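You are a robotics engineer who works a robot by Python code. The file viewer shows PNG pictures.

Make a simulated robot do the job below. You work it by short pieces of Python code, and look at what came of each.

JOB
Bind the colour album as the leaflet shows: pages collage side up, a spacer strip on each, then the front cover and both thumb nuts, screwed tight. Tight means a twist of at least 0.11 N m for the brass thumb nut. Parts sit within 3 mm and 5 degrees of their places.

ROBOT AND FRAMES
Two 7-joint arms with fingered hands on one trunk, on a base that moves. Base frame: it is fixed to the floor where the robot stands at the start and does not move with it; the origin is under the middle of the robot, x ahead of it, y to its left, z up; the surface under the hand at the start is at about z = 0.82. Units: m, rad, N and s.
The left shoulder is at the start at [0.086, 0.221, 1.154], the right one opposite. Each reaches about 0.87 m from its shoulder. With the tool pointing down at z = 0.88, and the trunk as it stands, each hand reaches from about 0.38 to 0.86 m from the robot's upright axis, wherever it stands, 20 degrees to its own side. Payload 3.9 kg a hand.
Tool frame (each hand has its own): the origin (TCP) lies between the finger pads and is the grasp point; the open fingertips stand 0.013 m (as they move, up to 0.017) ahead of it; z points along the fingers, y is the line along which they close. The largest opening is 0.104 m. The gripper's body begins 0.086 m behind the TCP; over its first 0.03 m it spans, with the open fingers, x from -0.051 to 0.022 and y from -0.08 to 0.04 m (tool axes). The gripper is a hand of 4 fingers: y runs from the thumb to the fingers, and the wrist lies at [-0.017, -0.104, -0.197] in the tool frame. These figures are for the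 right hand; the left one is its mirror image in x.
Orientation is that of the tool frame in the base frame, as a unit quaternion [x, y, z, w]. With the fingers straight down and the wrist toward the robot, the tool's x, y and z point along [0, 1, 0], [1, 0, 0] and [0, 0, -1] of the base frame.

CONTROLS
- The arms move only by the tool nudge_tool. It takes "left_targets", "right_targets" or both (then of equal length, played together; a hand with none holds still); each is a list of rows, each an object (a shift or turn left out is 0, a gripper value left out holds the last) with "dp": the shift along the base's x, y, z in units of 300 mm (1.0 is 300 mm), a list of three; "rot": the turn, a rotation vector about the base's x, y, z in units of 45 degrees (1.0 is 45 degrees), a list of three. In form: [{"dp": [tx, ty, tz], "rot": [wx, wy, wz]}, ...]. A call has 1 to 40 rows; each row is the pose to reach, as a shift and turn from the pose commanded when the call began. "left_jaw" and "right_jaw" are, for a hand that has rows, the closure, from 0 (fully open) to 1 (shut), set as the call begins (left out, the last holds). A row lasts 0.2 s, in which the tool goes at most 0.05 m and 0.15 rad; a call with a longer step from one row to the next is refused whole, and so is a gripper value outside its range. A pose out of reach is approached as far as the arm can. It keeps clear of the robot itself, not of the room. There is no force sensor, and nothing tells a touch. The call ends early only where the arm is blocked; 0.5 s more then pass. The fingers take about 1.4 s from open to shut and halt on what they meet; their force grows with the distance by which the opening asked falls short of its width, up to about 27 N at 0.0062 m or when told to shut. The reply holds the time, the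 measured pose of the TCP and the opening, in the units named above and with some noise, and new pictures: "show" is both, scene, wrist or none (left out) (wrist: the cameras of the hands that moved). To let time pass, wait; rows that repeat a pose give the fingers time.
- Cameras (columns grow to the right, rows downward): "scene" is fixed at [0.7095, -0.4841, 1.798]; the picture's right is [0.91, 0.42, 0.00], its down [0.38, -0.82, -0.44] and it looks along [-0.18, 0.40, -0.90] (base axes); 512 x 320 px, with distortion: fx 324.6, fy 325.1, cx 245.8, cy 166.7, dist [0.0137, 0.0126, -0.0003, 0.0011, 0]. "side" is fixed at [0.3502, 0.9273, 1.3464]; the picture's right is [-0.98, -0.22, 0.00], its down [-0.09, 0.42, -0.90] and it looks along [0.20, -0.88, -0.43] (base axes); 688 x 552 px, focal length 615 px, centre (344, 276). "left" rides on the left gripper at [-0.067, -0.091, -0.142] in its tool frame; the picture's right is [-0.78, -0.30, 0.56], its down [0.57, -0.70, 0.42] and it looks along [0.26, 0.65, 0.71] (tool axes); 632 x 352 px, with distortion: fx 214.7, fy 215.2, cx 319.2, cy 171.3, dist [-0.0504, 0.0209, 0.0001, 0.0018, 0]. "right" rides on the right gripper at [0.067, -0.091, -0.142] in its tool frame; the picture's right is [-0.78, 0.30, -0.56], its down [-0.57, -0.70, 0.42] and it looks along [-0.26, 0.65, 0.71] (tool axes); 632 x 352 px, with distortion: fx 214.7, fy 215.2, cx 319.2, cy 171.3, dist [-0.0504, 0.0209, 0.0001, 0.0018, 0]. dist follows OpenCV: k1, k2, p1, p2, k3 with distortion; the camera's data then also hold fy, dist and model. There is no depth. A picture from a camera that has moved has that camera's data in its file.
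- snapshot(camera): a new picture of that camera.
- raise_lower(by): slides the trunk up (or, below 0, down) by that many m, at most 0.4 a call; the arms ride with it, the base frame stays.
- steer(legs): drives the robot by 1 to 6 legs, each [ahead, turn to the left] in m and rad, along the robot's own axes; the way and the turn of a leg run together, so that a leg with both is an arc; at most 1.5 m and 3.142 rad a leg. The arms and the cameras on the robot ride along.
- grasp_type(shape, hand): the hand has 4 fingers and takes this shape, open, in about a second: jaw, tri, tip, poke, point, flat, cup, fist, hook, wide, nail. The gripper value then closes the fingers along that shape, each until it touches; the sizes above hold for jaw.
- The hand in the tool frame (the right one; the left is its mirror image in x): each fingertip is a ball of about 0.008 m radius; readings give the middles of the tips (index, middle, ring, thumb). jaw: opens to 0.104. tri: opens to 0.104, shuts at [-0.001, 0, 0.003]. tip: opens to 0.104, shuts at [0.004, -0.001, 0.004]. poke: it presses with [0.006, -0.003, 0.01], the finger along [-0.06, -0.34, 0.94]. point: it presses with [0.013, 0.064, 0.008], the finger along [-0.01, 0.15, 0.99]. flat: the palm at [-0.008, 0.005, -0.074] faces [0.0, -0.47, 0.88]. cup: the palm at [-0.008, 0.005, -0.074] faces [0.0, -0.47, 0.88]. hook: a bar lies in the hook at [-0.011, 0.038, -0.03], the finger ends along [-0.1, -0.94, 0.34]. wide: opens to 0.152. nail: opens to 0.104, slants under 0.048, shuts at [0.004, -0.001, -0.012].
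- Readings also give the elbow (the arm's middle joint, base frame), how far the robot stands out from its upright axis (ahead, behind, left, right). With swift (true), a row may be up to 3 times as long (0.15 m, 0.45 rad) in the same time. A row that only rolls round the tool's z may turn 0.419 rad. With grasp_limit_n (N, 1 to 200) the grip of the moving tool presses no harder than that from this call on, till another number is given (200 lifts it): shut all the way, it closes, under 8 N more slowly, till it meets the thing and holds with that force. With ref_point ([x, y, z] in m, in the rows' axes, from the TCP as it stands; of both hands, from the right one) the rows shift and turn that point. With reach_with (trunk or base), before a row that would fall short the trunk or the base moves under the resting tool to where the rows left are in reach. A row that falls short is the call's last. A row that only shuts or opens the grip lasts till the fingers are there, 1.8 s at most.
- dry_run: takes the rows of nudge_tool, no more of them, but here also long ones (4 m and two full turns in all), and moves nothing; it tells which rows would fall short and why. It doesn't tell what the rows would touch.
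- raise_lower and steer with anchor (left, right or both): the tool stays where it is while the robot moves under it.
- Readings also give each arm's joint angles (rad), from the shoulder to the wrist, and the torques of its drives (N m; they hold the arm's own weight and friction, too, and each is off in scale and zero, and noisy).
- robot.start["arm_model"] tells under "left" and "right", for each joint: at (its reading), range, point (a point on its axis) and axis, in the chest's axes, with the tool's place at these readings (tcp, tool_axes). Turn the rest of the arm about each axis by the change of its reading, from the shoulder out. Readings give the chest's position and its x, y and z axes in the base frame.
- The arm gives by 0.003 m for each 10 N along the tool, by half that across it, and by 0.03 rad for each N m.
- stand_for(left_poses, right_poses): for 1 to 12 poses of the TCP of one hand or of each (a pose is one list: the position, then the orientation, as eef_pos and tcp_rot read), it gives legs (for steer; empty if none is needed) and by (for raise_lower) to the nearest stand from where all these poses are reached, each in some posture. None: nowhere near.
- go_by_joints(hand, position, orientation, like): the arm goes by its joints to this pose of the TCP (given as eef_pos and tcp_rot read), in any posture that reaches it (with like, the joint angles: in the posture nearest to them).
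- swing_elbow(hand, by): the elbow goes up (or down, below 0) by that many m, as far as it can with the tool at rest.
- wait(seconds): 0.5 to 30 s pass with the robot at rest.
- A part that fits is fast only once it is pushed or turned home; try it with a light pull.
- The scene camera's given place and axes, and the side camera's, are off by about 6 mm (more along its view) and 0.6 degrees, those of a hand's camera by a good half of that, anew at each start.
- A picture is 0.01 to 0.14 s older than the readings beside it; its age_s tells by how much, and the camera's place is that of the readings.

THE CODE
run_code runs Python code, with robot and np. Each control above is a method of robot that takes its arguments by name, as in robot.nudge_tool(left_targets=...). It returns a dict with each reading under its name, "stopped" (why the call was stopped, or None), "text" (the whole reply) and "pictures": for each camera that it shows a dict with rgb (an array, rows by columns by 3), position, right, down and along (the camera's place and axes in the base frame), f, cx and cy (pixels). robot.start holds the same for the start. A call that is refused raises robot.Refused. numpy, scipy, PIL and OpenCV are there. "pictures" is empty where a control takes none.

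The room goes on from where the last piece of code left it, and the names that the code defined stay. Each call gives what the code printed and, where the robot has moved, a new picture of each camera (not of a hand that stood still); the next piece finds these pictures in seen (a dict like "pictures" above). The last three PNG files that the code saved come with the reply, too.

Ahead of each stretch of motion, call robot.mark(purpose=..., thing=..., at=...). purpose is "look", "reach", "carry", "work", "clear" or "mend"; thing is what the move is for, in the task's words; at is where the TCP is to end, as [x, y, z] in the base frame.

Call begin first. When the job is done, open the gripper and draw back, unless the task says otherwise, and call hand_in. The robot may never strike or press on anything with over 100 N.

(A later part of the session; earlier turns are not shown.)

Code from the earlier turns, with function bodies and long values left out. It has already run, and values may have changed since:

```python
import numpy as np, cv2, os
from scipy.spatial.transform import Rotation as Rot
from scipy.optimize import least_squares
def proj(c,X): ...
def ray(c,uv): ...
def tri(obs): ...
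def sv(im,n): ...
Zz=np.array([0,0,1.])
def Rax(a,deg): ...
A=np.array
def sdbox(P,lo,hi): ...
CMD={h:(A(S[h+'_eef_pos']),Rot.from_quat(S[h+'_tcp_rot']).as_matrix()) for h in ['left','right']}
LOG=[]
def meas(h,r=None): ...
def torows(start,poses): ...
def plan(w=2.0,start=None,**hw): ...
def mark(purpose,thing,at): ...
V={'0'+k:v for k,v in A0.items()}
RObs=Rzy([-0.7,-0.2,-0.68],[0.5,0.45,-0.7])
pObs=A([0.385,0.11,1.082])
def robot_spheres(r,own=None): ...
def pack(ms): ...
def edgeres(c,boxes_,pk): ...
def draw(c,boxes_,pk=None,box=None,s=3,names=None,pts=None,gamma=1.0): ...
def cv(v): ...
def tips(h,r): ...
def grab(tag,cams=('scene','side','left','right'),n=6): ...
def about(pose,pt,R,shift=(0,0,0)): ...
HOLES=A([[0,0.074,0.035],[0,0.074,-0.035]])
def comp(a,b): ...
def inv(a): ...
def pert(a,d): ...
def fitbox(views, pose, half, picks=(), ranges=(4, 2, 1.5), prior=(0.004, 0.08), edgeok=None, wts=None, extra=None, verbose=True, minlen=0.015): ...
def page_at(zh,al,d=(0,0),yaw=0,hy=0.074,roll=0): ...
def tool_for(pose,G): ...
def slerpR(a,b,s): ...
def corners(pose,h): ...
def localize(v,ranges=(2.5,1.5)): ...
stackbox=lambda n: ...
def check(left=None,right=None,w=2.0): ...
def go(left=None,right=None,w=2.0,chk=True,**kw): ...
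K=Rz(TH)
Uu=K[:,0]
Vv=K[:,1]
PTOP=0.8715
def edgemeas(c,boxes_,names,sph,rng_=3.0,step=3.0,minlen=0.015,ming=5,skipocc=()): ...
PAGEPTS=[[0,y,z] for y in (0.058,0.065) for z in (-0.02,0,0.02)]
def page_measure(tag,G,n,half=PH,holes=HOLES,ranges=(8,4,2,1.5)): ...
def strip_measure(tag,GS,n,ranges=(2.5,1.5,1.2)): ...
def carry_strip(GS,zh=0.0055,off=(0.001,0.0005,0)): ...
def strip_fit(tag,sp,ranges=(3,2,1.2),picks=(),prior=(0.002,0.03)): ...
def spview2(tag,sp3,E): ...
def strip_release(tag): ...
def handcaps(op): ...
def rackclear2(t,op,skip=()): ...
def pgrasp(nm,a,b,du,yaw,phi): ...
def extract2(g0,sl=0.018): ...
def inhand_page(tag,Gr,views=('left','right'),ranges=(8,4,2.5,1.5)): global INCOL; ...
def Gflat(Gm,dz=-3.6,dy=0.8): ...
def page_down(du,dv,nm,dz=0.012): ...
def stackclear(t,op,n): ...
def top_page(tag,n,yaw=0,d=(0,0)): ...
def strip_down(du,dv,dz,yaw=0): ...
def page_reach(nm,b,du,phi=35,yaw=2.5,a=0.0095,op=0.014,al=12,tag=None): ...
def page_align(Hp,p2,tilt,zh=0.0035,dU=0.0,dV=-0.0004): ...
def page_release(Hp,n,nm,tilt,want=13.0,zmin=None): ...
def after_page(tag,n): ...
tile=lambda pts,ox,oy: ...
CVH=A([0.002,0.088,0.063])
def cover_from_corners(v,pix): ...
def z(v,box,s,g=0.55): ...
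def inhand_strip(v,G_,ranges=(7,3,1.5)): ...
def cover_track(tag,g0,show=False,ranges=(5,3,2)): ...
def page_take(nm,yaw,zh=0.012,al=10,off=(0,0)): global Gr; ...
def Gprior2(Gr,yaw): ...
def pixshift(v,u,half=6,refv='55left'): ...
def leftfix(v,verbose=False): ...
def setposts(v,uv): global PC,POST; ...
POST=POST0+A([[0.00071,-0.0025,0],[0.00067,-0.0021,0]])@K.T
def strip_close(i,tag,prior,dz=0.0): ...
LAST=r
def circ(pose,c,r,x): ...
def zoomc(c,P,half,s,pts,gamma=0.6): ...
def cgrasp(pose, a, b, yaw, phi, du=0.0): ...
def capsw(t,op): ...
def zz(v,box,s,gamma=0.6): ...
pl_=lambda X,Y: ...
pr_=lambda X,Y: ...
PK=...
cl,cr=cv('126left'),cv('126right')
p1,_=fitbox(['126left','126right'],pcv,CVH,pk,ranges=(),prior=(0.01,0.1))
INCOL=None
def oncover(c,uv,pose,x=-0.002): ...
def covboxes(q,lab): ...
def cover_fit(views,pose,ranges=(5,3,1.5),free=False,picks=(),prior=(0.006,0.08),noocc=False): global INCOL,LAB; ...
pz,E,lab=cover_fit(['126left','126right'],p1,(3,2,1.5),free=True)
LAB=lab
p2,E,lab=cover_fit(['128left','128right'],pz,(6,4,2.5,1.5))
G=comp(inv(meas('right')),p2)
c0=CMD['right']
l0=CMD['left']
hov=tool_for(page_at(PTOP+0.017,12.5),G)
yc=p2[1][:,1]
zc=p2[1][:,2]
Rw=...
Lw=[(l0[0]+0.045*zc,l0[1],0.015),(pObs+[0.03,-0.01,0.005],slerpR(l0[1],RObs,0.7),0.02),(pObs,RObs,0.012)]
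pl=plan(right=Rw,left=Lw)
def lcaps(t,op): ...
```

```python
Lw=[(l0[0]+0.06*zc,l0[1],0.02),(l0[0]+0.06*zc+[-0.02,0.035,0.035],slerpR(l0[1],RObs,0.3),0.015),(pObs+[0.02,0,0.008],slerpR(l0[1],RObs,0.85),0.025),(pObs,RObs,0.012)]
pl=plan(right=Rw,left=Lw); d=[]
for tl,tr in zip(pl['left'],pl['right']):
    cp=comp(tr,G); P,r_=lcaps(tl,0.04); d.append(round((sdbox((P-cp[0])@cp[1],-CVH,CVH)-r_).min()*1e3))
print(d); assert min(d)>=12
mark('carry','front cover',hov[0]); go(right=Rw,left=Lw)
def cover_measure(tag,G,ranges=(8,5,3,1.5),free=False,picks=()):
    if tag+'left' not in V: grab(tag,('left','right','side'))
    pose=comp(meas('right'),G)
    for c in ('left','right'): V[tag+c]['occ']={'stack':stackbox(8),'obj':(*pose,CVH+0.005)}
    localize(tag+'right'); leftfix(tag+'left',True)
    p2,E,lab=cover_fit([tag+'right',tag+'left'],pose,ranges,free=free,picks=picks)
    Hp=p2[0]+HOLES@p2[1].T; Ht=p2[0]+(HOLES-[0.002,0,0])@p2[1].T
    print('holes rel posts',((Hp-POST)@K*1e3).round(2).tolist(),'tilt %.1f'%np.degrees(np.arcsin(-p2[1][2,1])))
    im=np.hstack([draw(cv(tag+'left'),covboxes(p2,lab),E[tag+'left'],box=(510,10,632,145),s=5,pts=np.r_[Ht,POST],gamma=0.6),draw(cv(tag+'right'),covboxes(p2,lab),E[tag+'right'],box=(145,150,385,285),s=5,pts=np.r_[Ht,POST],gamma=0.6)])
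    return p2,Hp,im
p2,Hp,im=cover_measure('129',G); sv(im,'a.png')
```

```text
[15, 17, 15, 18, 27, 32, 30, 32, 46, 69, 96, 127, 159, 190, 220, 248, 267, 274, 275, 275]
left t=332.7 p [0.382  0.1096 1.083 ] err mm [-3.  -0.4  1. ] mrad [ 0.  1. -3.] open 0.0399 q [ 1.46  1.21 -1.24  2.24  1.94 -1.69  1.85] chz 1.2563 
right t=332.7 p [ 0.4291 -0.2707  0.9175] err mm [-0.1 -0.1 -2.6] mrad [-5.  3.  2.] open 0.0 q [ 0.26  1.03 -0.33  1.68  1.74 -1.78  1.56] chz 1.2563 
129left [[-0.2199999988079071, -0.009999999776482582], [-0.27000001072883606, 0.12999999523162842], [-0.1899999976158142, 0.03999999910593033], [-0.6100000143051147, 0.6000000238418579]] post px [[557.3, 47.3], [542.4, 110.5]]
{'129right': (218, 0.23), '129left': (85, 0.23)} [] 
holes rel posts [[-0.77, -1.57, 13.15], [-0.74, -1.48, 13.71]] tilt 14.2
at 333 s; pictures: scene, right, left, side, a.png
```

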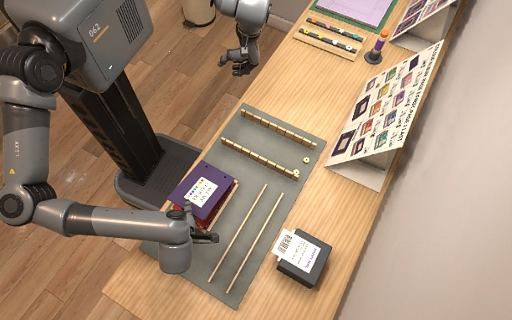

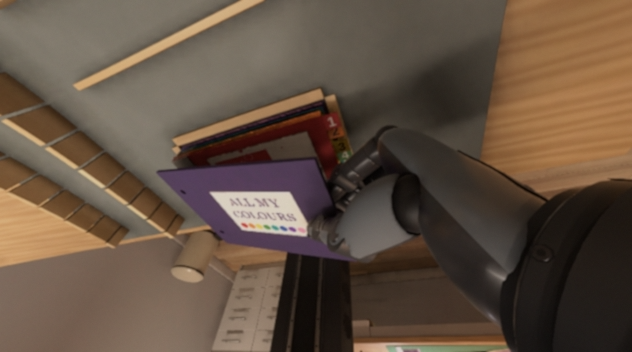

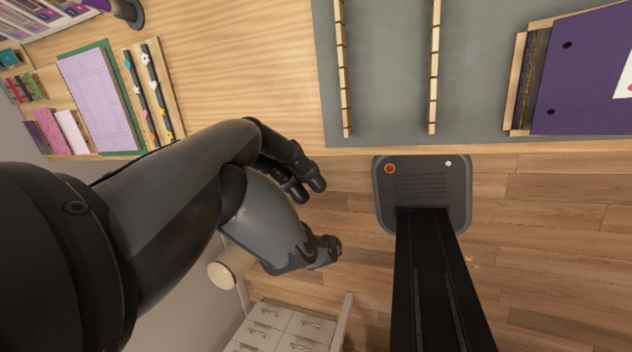

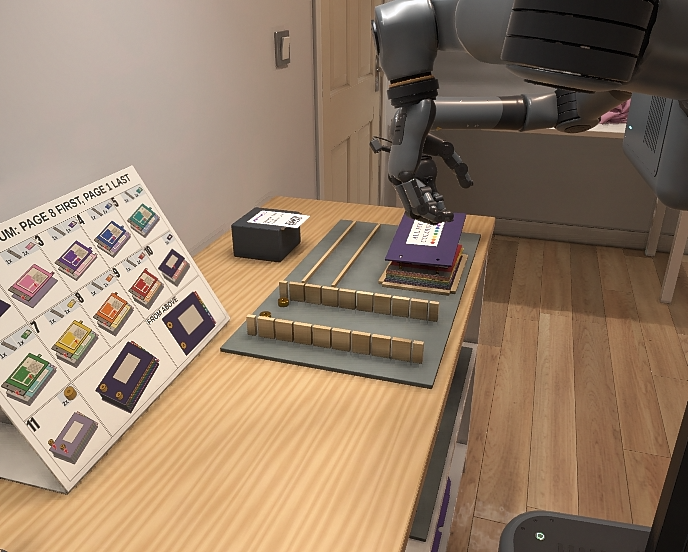

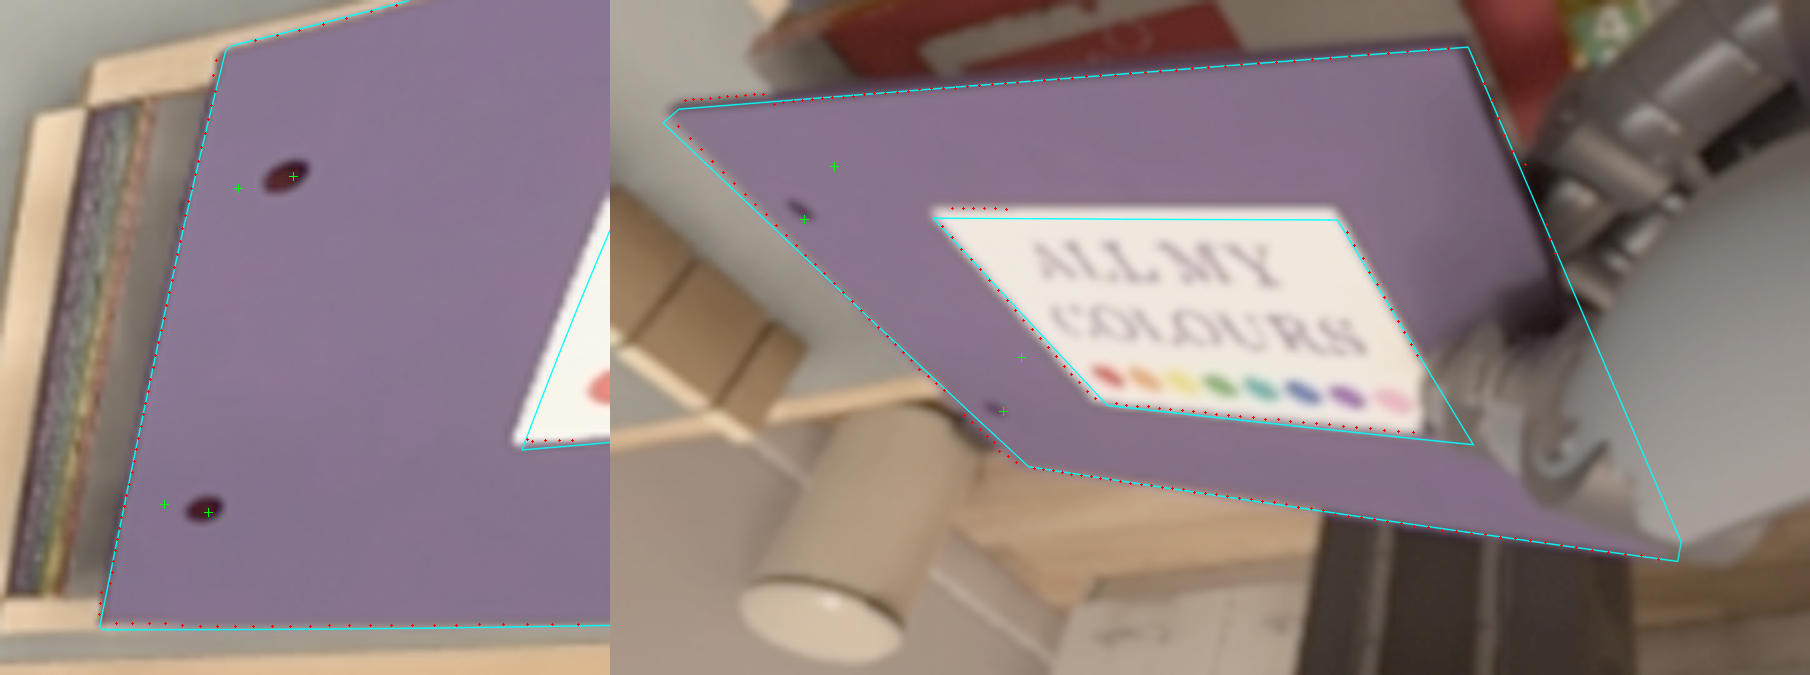

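```python
def darkblob(v,uv,rad=6,thr=0.35):
    im=V[v]['rgb'].astype(np.float32); s=4
    for it in range(3):
        n=2*rad+1; P=cv2.getRectSubPix(im,(n+2,n+2),tuple(map(float,uv))); P=cv2.resize(P,None,fx=s,fy=s,interpolation=cv2.INTER_CUBIC)
        yy,xx=(np.mgrid[:P.shape[0],:P.shape[1]]+0.5)/s-0.5-(n+1)/2; r=np.hypot(xx,yy)
        bg=np.median(P[(r>rad-1.5)&(r<rad)],0); d=np.linalg.norm(P-bg,axis=2)*(r<rad); m=np.percentile(d[r<rad-2],97)
        w=np.clip((d/m-thr)/0.3,0,1); uv=uv+A([(w*xx).sum(),(w*yy).sum()])/w.sum()
    return uv
def holes3(tag,Ht):
    out=[]; pk=[]
    for i,h in enumerate(Ht):
        ul=darkblob(tag+'left',proj(cv(tag+'left'),h)[0],8); ur=darkblob(tag+'right',proj(cv(tag+'right'),h)[0],5)
        X,res=tri([(cv(tag+'left'),ul),(cv(tag+'right'),ur)]); out.append(X); print('hole',i,((X-POST[i])@K*1e3).round(2),res,ul.round(2),ur.round(2))
        pk+=[(tag+'left',HOLES[i]-[0.002,0,0],ul),(tag+'right',HOLES[i]-[0.002,0,0],ur)]
    return A(out),pk
Ht=p2[0]+(HOLES-[0.002,0,0])@p2[1].T
H3,pk=holes3('129',Ht); print(np.linalg.norm(H3[0]-H3[1]))
# check the same triangulation on the post tips in an earlier pair
for tg in ('115',):
    sv(np.hstack([zoomc(cv(tg+'right'),POST[i]-0.004*Zz,12,20,POST,0.7) for i in (0,1)]+[zoomc(cv(tg+'left'),POST[i]-0.004*Zz,12,20,POST,0.7) for i in (0,1)]),'b.png')
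sv(np.hstack([zoomc(cv('129right'),H3[i],12,20,H3,0.5) for i in (0,1)]+[zoomc(cv('129left'),H3[i],12,20,H3,0.5) for i in (0,1)]),'a.png')
sv(zz('129side',(370,200,480,300),10),'c.png')
```

```text
hole 0 [ 0.14 -0.45 13.62] [array([-0.2, -0.4]), array([0.4, 0.3])] [566.78  44.76] [182.62 191.57]
hole 1 [ 0.6   1.1  17.68] [array([-0.2, -0.2]), array([0.2, 0.2])] [550.47 111.38] [220.23 232.74]
0.06970049278083913
at 333 s; pictures: b.png, a.png, c.png
```

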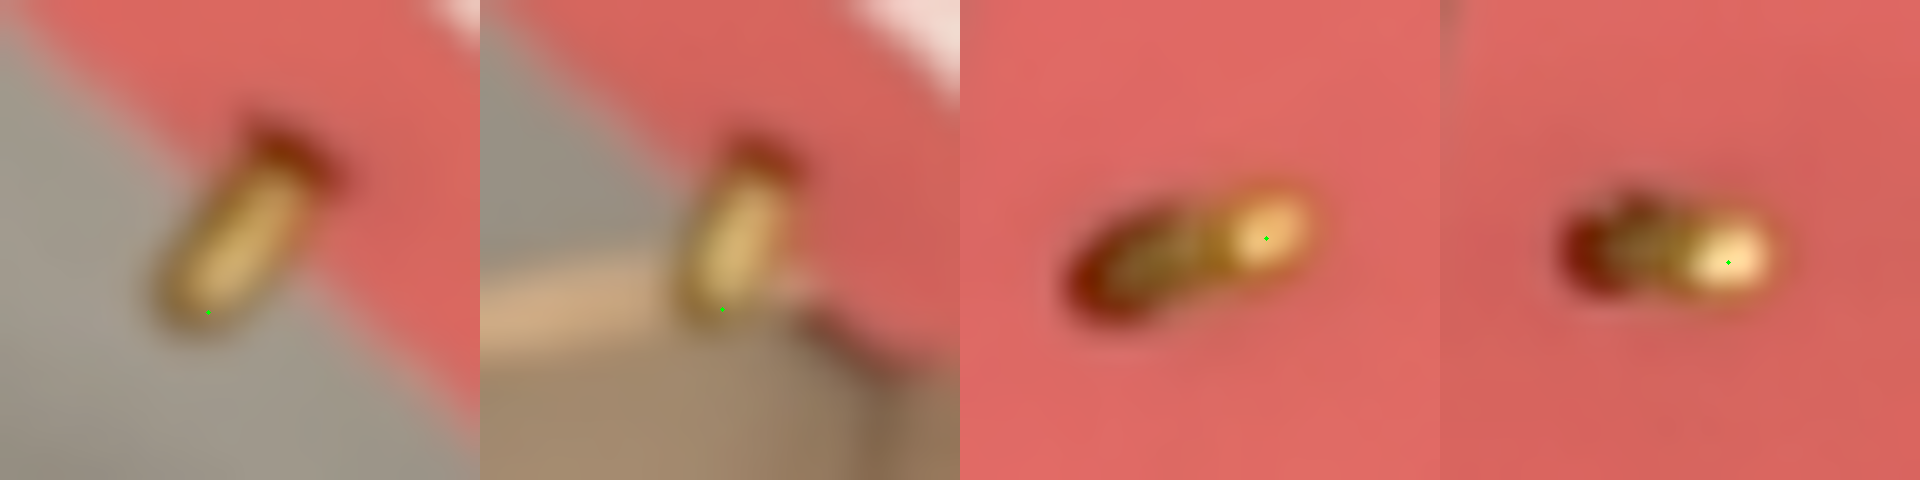

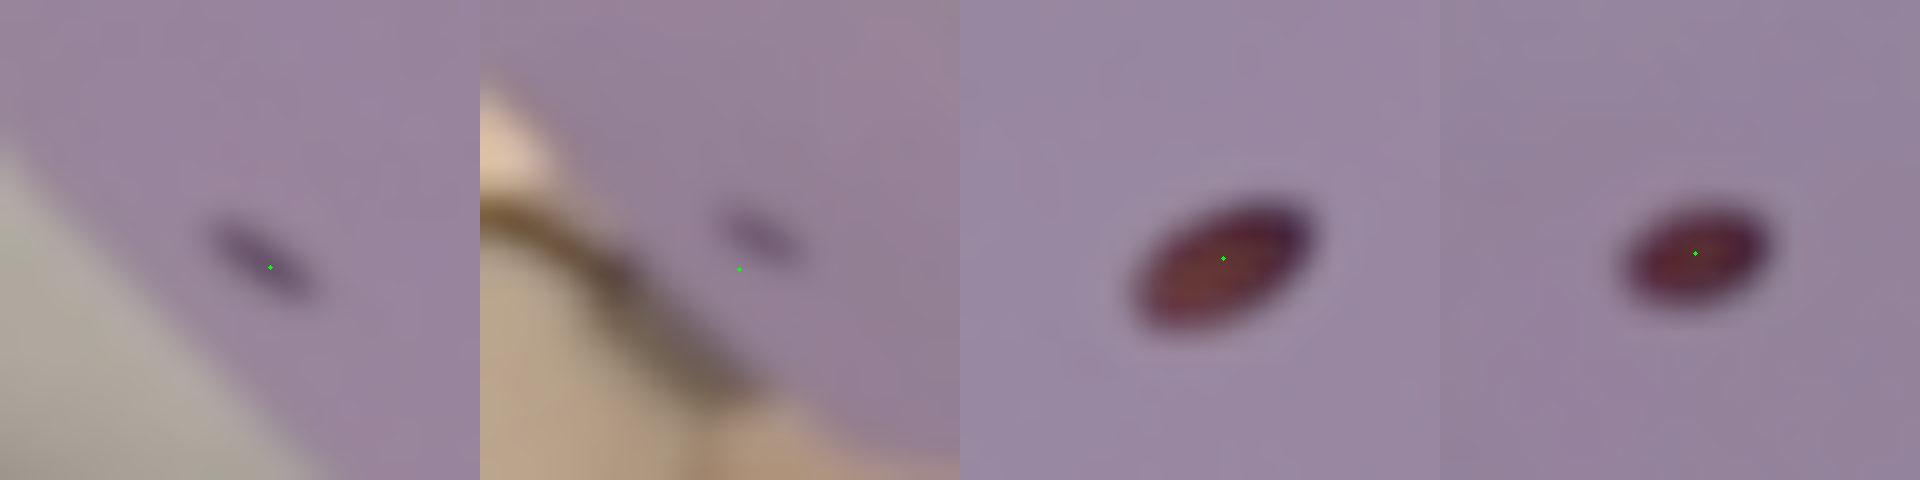

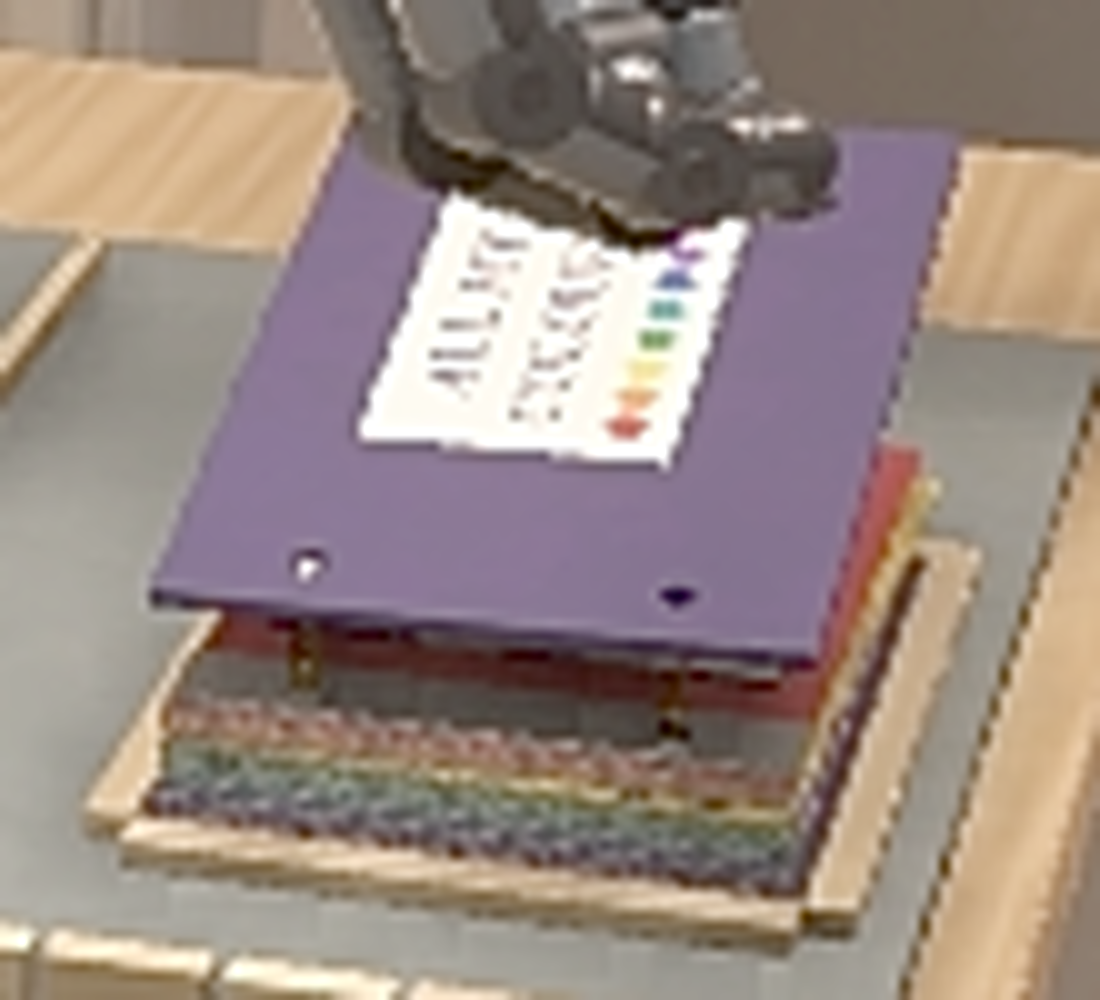

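```python
def darkmin(v,uv,rad=2.2,sig=0.8):
    s=10; n=17; P=cv2.getRectSubPix(V[v]['rgb'].astype(np.float32).mean(2),(n,n),tuple(map(float,uv))); P=cv2.resize(P,None,fx=s,fy=s,interpolation=cv2.INTER_CUBIC); P=cv2.GaussianBlur(P,(0,0),sig*s)
    yy,xx=(np.mgrid[:P.shape[0],:P.shape[1]]+0.5)/s-0.5-(n-1)/2; P[np.hypot(xx,yy)>rad]=999; i=np.unravel_index(P.argmin(),P.shape); return uv+A([xx[i],yy[i]])
def holes3(tag,Ht,left=None):
    out=[]; pk=[]
    for i,h in enumerate(Ht):
        ul=darkblob(tag+'left',proj(cv(tag+'left'),h)[0],8) if left is None else left[i]; ur=darkmin(tag+'right',proj(cv(tag+'right'),h)[0])
        X,res=tri([(cv(tag+'left'),ul),(cv(tag+'right'),ur)]); out.append(X); print('hole',i,((X-POST[i])@K*1e3).round(2),res,ul.round(2),ur.round(2))
        pk+=[(tag+'left',HOLES[i]-[CVH[0],0,0],ul),(tag+'right',HOLES[i]-[CVH[0],0,0],ur)]
    return A(out),pk
CVH=A([0.0015,0.088,0.063]); LAB=A([-0.0017,-0.012,0.005,0.0455,0.0305])
H3,pk=holes3('129',Ht); print(np.linalg.norm(H3[0]-H3[1]))
p3,_=fitbox(['129left','129right'],p2,CVH,pk,ranges=(),prior=(0.01,0.03))
p3,E,lab=cover_fit(['129right','129left'],p3,(4,3,2,1.5),free=True,picks=pk)
Hp=p3[0]+HOLES@p3[1].T; Ht=p3[0]+(HOLES-[CVH[0],0,0])@p3[1].T; print(((Hp-POST)@K*1e3).round(2).tolist(),'tilt %.1f'%np.degrees(np.arcsin(-p3[1][2,1])))
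sv(np.hstack([draw(cv('129left'),covboxes(p3,lab),E['129left'],box=(510,10,632,145),s=5,pts=np.r_[Ht,POST],gamma=0.6),draw(cv('129right'),covboxes(p3,lab),E['129right'],box=(145,150,385,285),s=5,pts=np.r_[Ht,POST],gamma=0.6)]),'a.png')
```

```text
hole 0 [ 0.12 -0.46 13.61] [array([-0.1, -0.4]), array([0.4, 0.3])] [566.78  44.76] [182.66 191.59]
hole 1 [ 0.39  0.15 15.72] [array([-0.2, -0.3]), array([0.2, 0.2])] [550.47 111.38] [221.58 231.33]
0.06978484983690103
{} [[-0.2, -0.5], [0.2, 0.2], [-0.2, -0.2], [0.3, 0.3]]
{'129right': (251, 0.28), '129left': (101, 0.88)} [[-0.1, -0.4], [0.2, 0.4], [-0.3, -0.1], [0.4, 0.2]] [ -1.5468 -12.9205   6.365   46.1497  30.7984]
[[0.12, -0.78, 12.4], [0.17, -0.3, 14.08]] tilt 14.8
at 333 s; pictures: a.png
```

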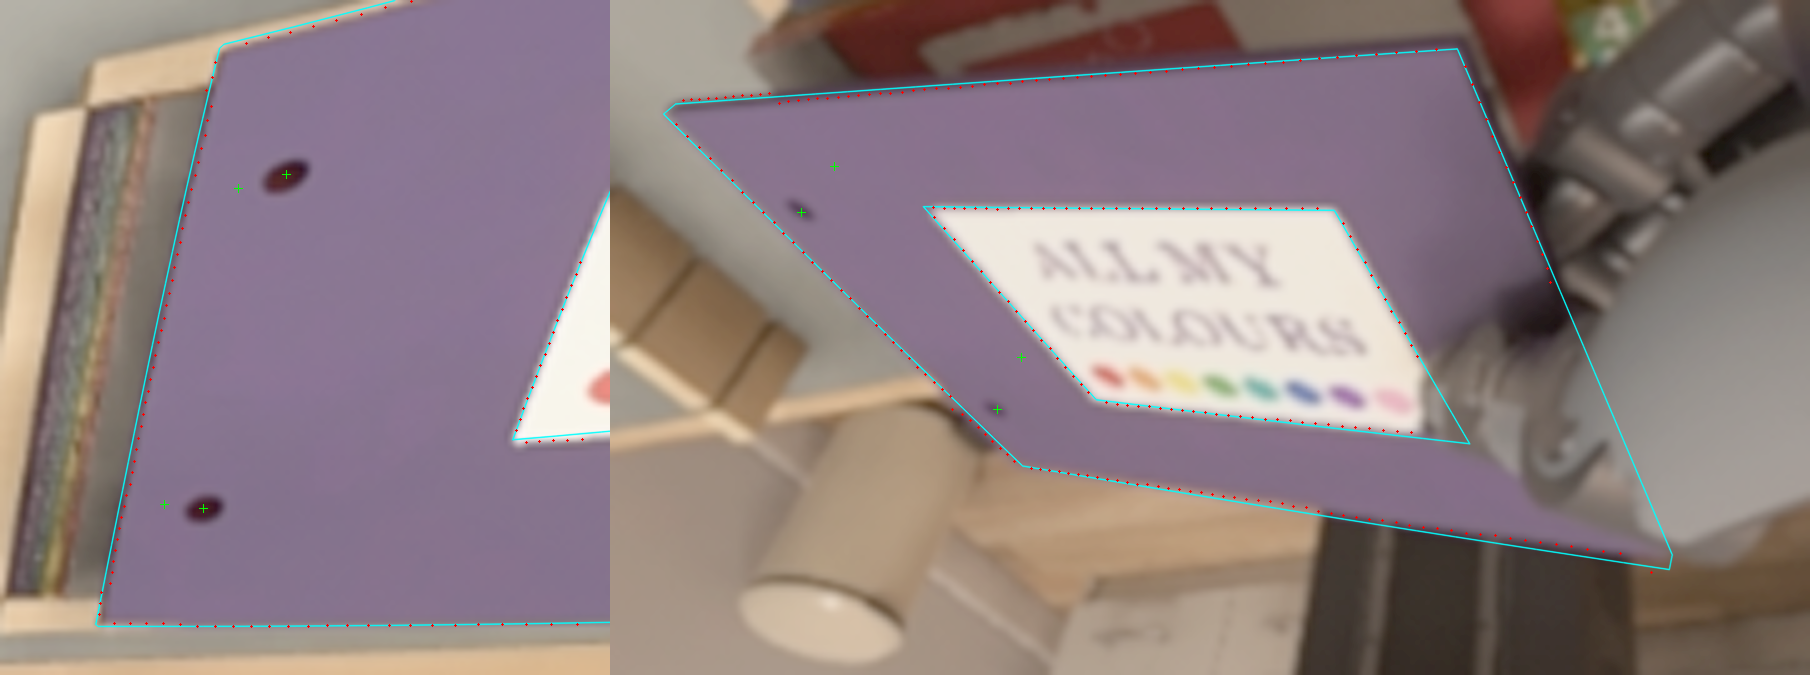

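```python
def covboxes(q,lab): return {'obj':(q[0]-CVH[0]*q[1][:,0],q[1],A([1e-5,CVH[1],CVH[2]])),'lab':(q[0]+q[1]@lab[:3],q[1],A([1e-5,lab[3],lab[4]]))}
p4,E,lab=cover_fit(['129right','129left'],p3,(2.5,2,1.2,1.0),free=True,picks=pk)
Hp=p4[0]+HOLES@p4[1].T; Ht=p4[0]+(HOLES-[CVH[0],0,0])@p4[1].T; print(((Hp-POST)@K*1e3).round(2).tolist(),'tilt %.1f'%np.degrees(np.arcsin(-p4[1][2,1])))
sv(np.hstack([draw(cv('129left'),covboxes(p4,lab),E['129left'],box=(510,10,632,145),s=5,pts=np.r_[Ht,POST],gamma=0.6),draw(cv('129right'),covboxes(p4,lab),E['129right'],box=(145,150,385,285),s=5,pts=np.r_[Ht,POST],gamma=0.6)]),'a.png')
G4=comp(inv(meas('right')),p4); print(G4); print('right tips',((tips('right',LAST)-p4[0])@p4[1]*1e3).round(1).tolist())
print([(al,[stackclear(tool_for(page_at(PTOP-d,al),G4),op,8) for d,op in ((0.002,0.0),(0.005,0.0),(0.005,0.012))]) for al in (10,11,12,13,14)])
```

```text
{'129right': (249, 0.14), '129left': (101, 0.38)} [[-0.1, -0.5], [0.3, 0.2], [-0.1, -0.2], [0.3, 0.3]] [ -2.0417 -12.0738   5.2519  45.3881  30.5117]
[[0.18, -0.84, 12.13], [0.25, -0.32, 14.36]] tilt 13.9
(array([ 0.0405, -0.0037,  0.0583]), array([[-0.0284,  0.5536,  0.8323],
       [ 0.9986, -0.0213,  0.0482],
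       [ 0.0444,  0.8325, -0.5522]]))
right tips [[8.7, -63.6, 2.7], [9.0, -74.0, -11.6], [-4.5, -142.0, 8.8], [-6.5, -69.5, -2.8]]
[(10, [2.3, 0.0, -4.2]), (11, [4.7, 2.2, -1.9]), (12, [7.3, 4.6, 0.7]), (13, [9.7, 7.1, 3.3]), (14, [12.1, 9.6, 5.7])]
at 333 s; pictures: a.png
```

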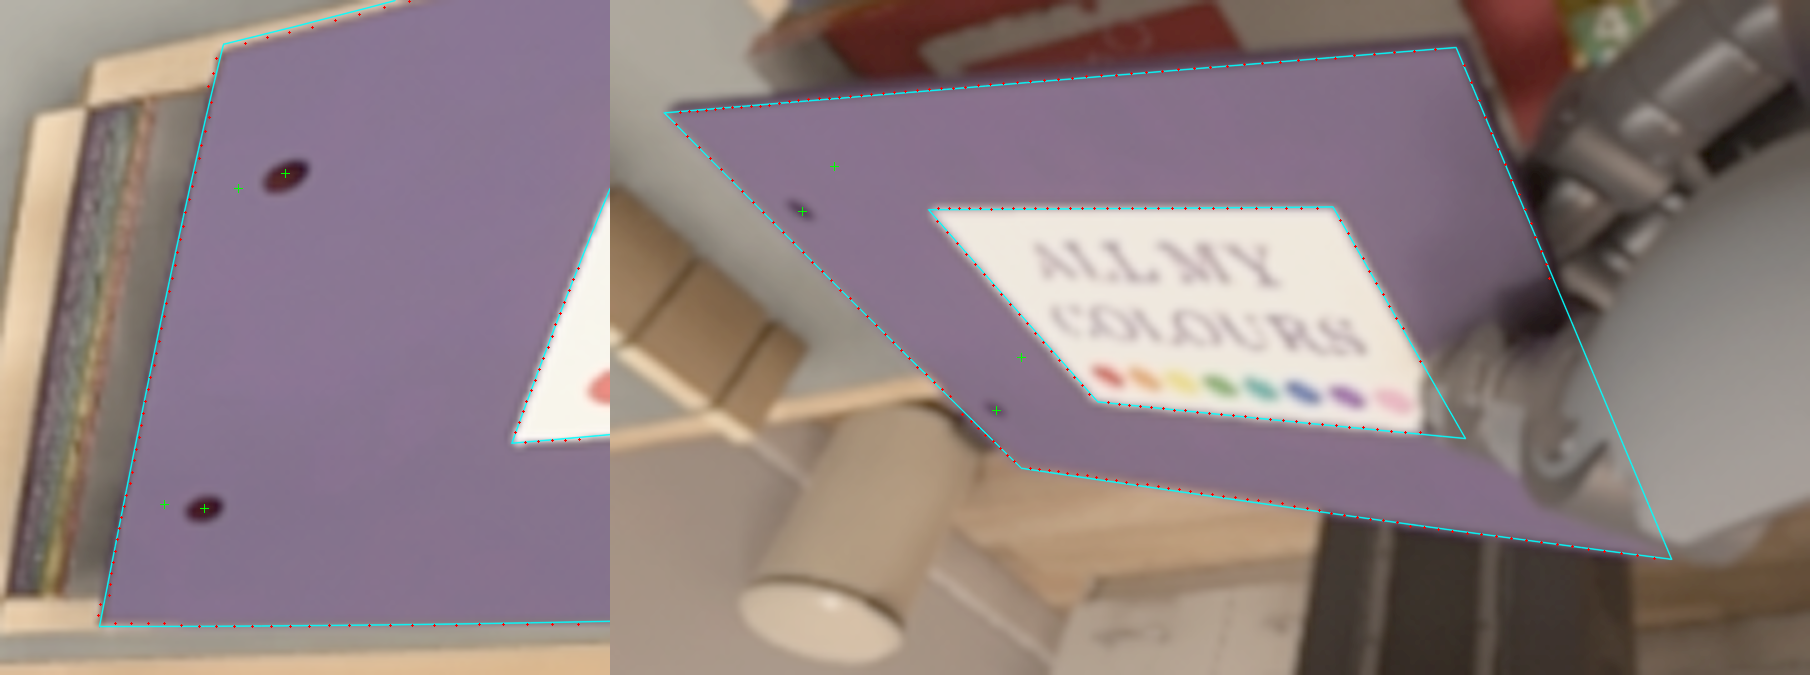

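```python
LAB=lab; G=G4; p2=p4
t=page_align(Hp,p2,12.5,zh=0.004,dU=0.0004,dV=0.0); mark('carry','front cover',t[0])
go(right=[(*t,0.004,0.02)],w=1)
def cover_measure(tag,G,ranges=(4,2.5,1.5,1.0)):
    if tag+'left' not in V: grab(tag,('left','right','side'))
    pose=comp(meas('right'),G)
    for c in ('left','right'): V[tag+c]['occ']={'stack':stackbox(8),'obj':(*pose,CVH+0.005)}
    localize(tag+'right'); leftfix(tag+'left',True)
    print('by readings',((pose[0]+HOLES@pose[1].T-POST)@K*1e3).round(2).tolist())
    p2,E,lab=cover_fit([tag+'right',tag+'left'],pose,ranges)
    Hp=p2[0]+HOLES@p2[1].T; Ht=p2[0]+(HOLES-[CVH[0],0,0])@p2[1].T
    print('holes rel posts',((Hp-POST)@K*1e3).round(2).tolist(),'tilt %.1f'%np.degrees(np.arcsin(-p2[1][2,1])))
    im=np.hstack([draw(cv(tag+'left'),covboxes(p2,lab),E[tag+'left'],box=(510,10,632,145),s=5,pts=np.r_[Ht,POST],gamma=0.6),draw(cv(tag+'right'),covboxes(p2,lab),E[tag+'right'],box=(145,150,385,285),s=5,pts=np.r_[Ht,POST],gamma=0.6)])
    sv(np.hstack([zoomc(cv(tag+c),Ht[i],12,20,np.r_[Ht,POST],0.6) for c in ('left','right') for i in (0,1)]),'b.png')
    return p2,Hp,im
p2,Hp,im=cover_measure('130',G); sv(im,'a.png')
```

```text
right t=334.1 p [ 0.4292 -0.2712  0.9058] err mm [-0.1 -0.3 -1.5] mrad [-9.  3. -1.] open 0.0 q [ 0.25  1.01 -0.33  1.66  1.72 -1.74  1.51] chz 1.2563 
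130left [[0.019999999552965164, 0.07999999821186066], [-0.10999999940395355, 0.1899999976158142], [0.009999999776482582, 0.11999999731779099], [-0.20000000298023224, 0.2800000011920929]] post px [[557.5, 47.4], [542.6, 110.6]]
by readings [[0.82, -0.55, 4.49], [0.85, -0.3, 4.52]]
{'130right': (252, 0.13), '130left': (111, 0.18)} [] 
holes rel posts [[4.87, -0.77, 5.26], [4.91, 0.73, 5.01]] tilt 12.5
at 334 s; pictures: scene, right, side, b.png, a.png
```

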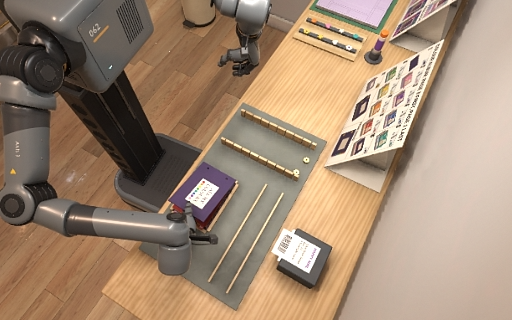

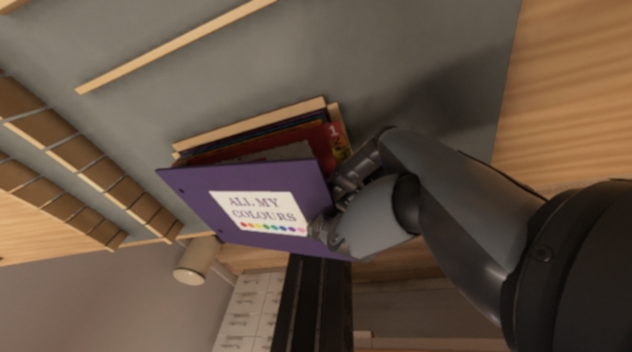

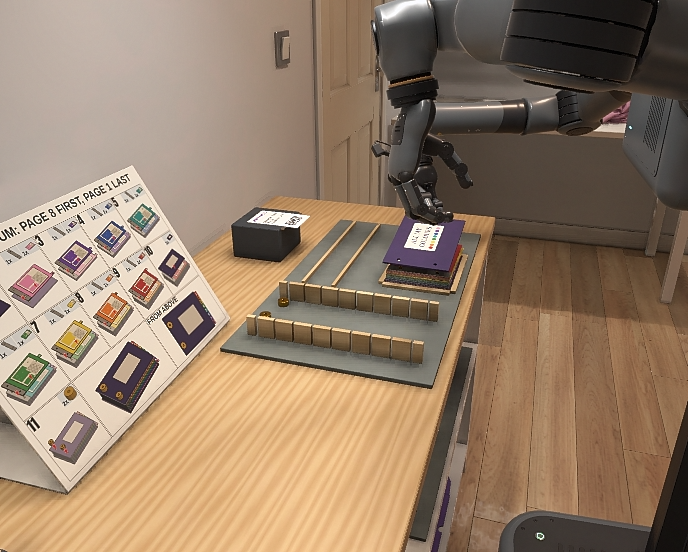

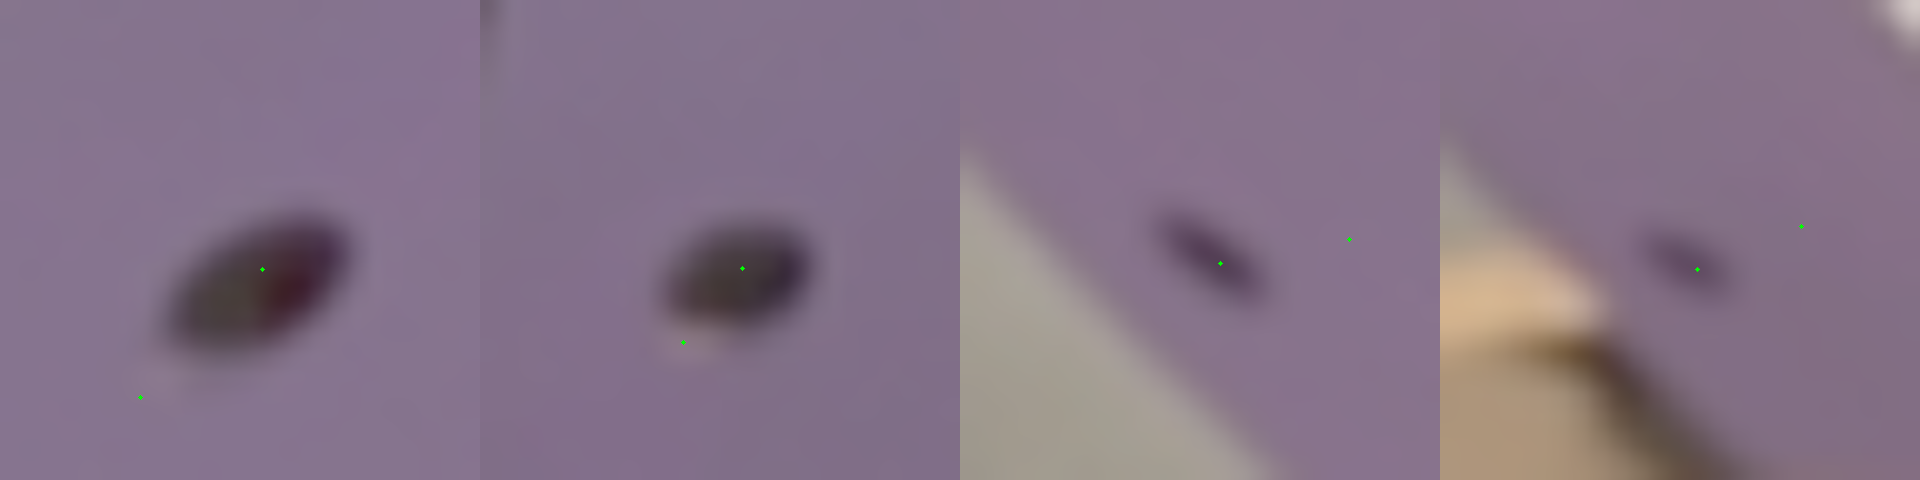

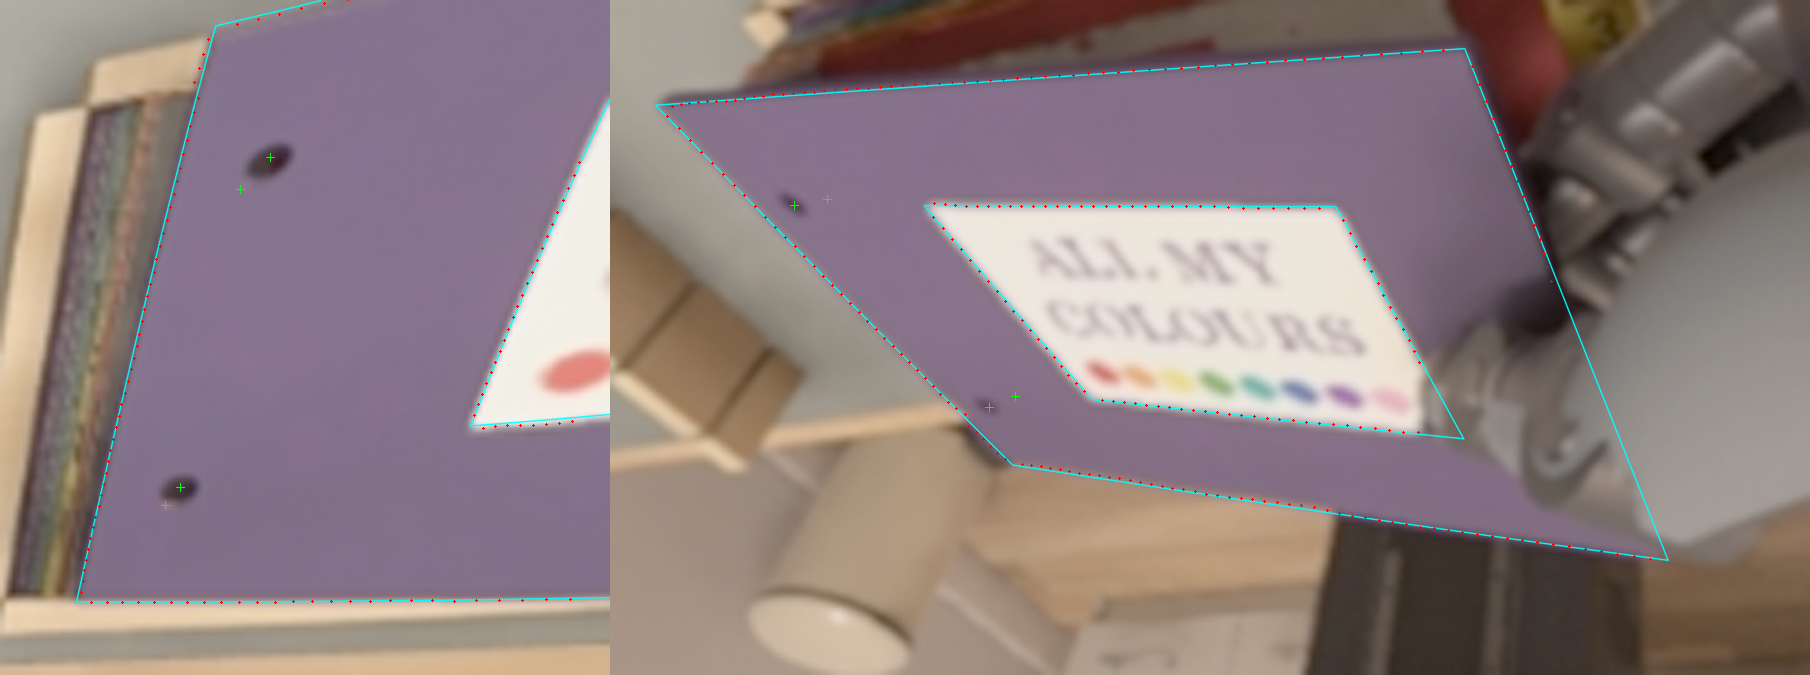

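```python
for r in LOG[-6:]: print(r['t'],r['right_fingertips'])
G=comp(inv(meas('right')),p2)
t=page_align(Hp,p2,12.5,zh=0.0035,dU=0.0004,dV=0.0); mark('carry','front cover',t[0])
go(right=[(*t,0.002,0.015)],w=1); print(LAST['right_fingertips'])
p2,Hp,im=cover_measure('131',G); sv(im,'a.png')
```

```text
323.5 [[0.009, 0.026, 0.0035], [-0.0114, 0.0252, 0.0042], [-0.0303, -0.0073, -0.0537], [-0.0001, -0.0276, 0.003]]
324.8 [[0.0074, 0.0158, 0.0045], [-0.0113, 0.0161, 0.0027], [-0.0303, -0.0073, -0.0537], [0.0002, -0.0178, 0.003]]
326.4 [[0.0073, 0.0065, 0.0042], [-0.0104, 0.0063, 0.0035], [-0.0293, -0.0063, -0.0598], [0.0005, -0.0083, 0.0026]]
328.2 [[0.0073, 0.0065, 0.0042], [-0.0104, 0.0063, 0.0035], [-0.0298, -0.0049, -0.0645], [-0.0008, -0.0082, 0.0015]]
332.7 [[0.0073, 0.0065, 0.0042], [-0.0104, 0.0063, 0.0035], [-0.0306, -0.0047, -0.065], [-0.0001, -0.0088, 0.0017]]
334.1 [[0.0073, 0.0065, 0.0042], [-0.0104, 0.0063, 0.0035], [-0.0306, -0.0047, -0.065], [-0.0001, -0.0088, 0.0017]]
right t=335.0 p [ 0.4277 -0.2721  0.9052] err mm [-0.2 -1.2 -0.4] mrad [-2.  4. -6.] open 0.0 q [ 0.26  1.   -0.34  1.65  1.72 -1.75  1.49] chz 1.2563 
[[0.0073, 0.0065, 0.0042], [-0.0116, 0.0064, 0.0037], [-0.0306, -0.0047, -0.065], [0.0004, -0.0093, 0.0022]]
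131left [[0.05999999865889549, 0.10999999940395355], [-0.03999999910593033, 0.17000000178813934], [0.07000000029802322, 0.14000000059604645], [0.20999999344348907, 0.8299999833106995]] post px [[557.7, 47.3], [542.8, 110.6]]
by readings [[0.92, -0.9, 5.55], [0.95, -0.58, 5.66]]
{'131right': (250, 0.11), '131left': (118, 0.21)} [] 
holes rel posts [[0.49, -0.59, 3.93], [0.52, 0.16, 3.82]] tilt 12.3
at 335 s; pictures: scene, side, b.png, a.png
```

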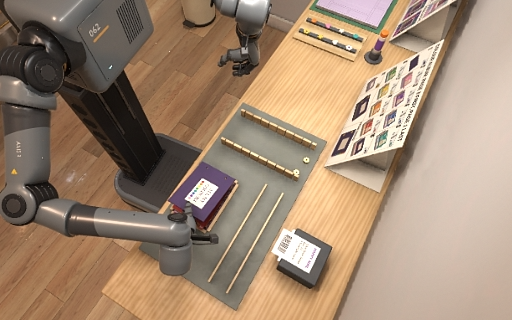

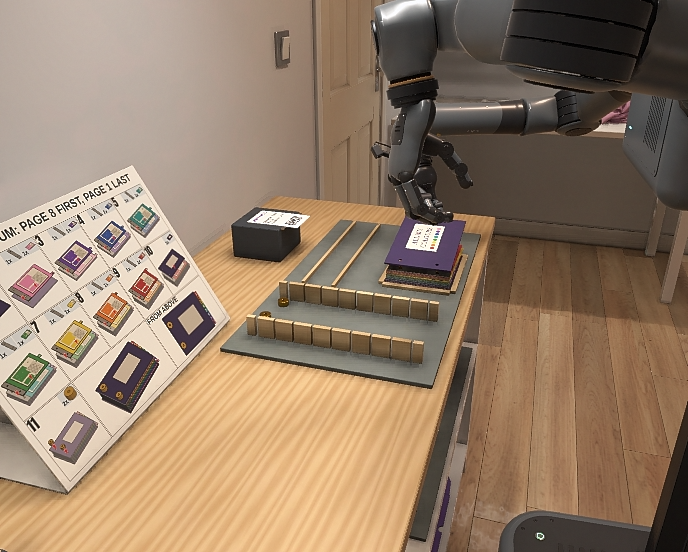

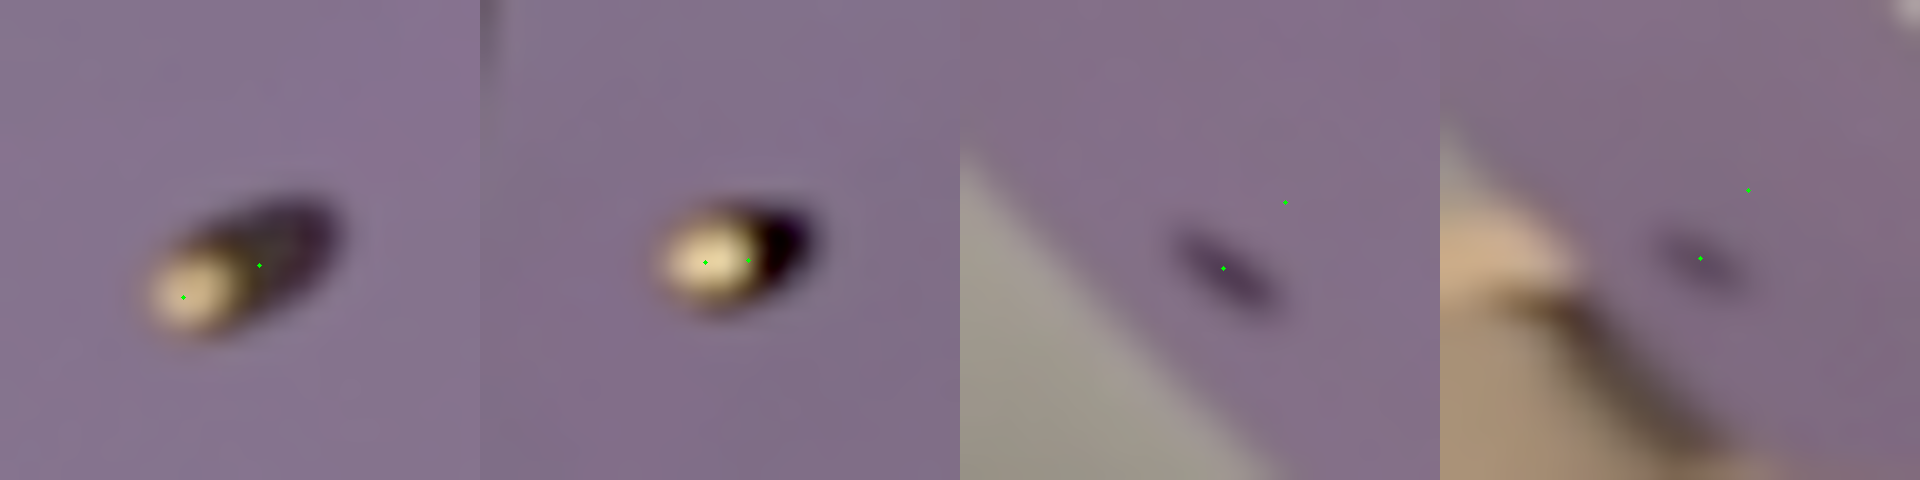

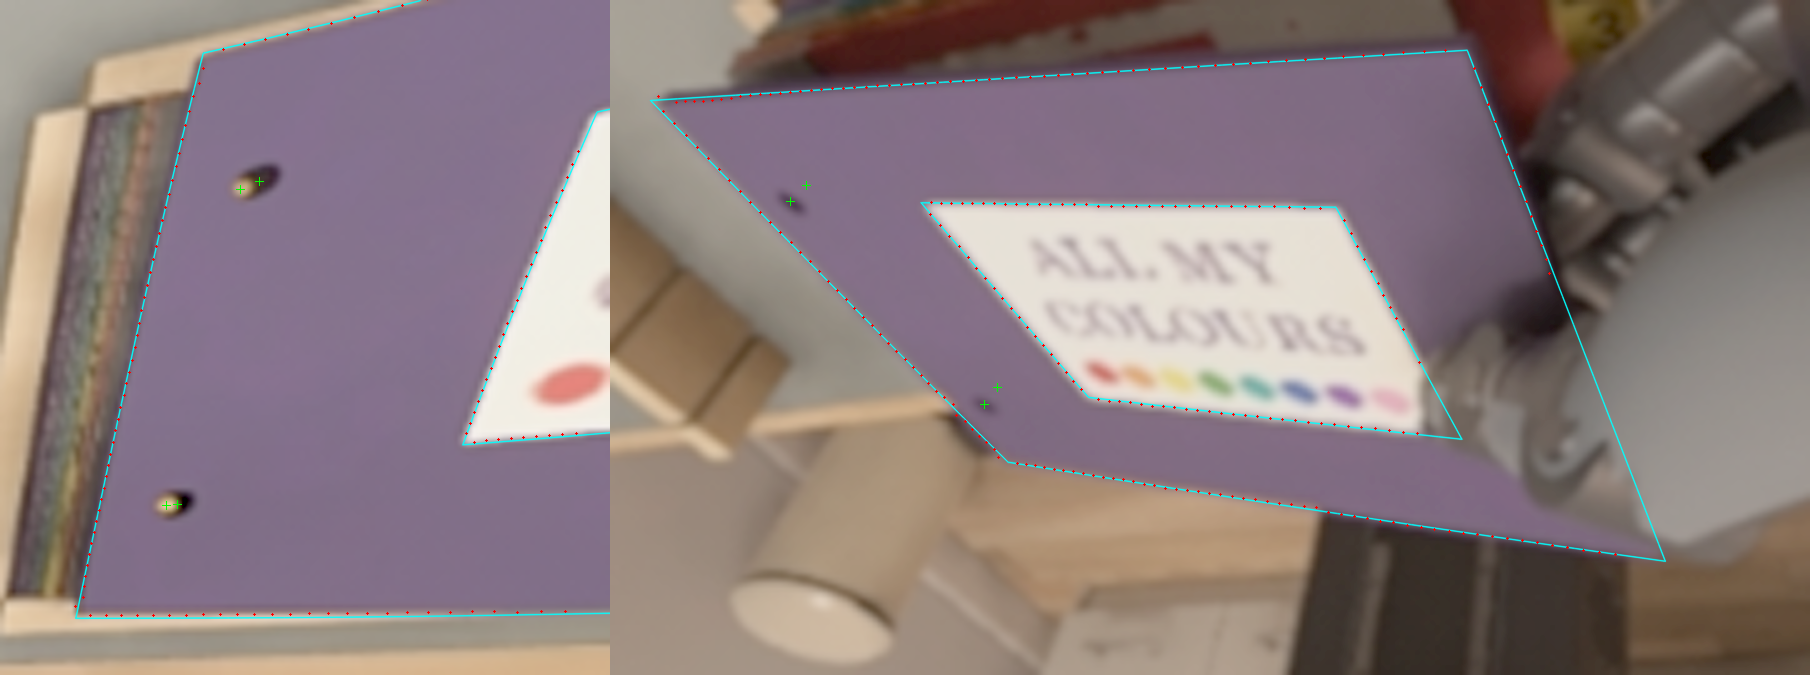

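```python
G=comp(inv(meas('right')),p2)
c0=CMD['right']; t=about(c0,Hp.mean(0),Rax(Zz,0.3),-0.0003*Uu+0.0002*Vv)
print(stackclear((meas('right')[0]-0.0092*Zz,meas('right')[1]),0.0,8))
mark('carry','front cover',t[0]-0.009*Zz)
go(right=[(t[0]-0.001*Zz,t[1],0.002),(t[0]-0.009*Zz,t[1],0.003)],w=1); print(LAST['right_fingertips'])
p2,Hp,im=cover_measure('132',G); sv(im,'a.png')
```

```text
6.6
right t=336.6 p [ 0.4287 -0.2711  0.897 ] err mm [ 0.3 -0.3  0.4] mrad [-2.  4. -1.] open 0.0 q [ 0.26  0.99 -0.35  1.62  1.7  -1.75  1.47] chz 1.2563 
[[0.0067, 0.0054, 0.0041], [-0.0105, 0.0041, 0.0033], [-0.0306, -0.0047, -0.065], [0.0002, -0.0036, 0.001]]
132left [[0.03999999910593033, 0.03999999910593033], [-0.03999999910593033, 0.1599999964237213], [0.10000000149011612, 0.07999999821186066], [-0.05000000074505806, 0.25]] post px [[557.6, 47.3], [542.7, 110.5]]
by readings [[-0.08, 0.89, -4.23], [-0.06, 0.91, -4.35]]
{'132right': (268, 0.13), '132left': (123, 0.2)} [] 
holes rel posts [[-0.91, 0.34, -2.14], [-0.29, 1.17, 6.89]] tilt 8.7
at 337 s; pictures: scene, right, side, b.png, a.png
```

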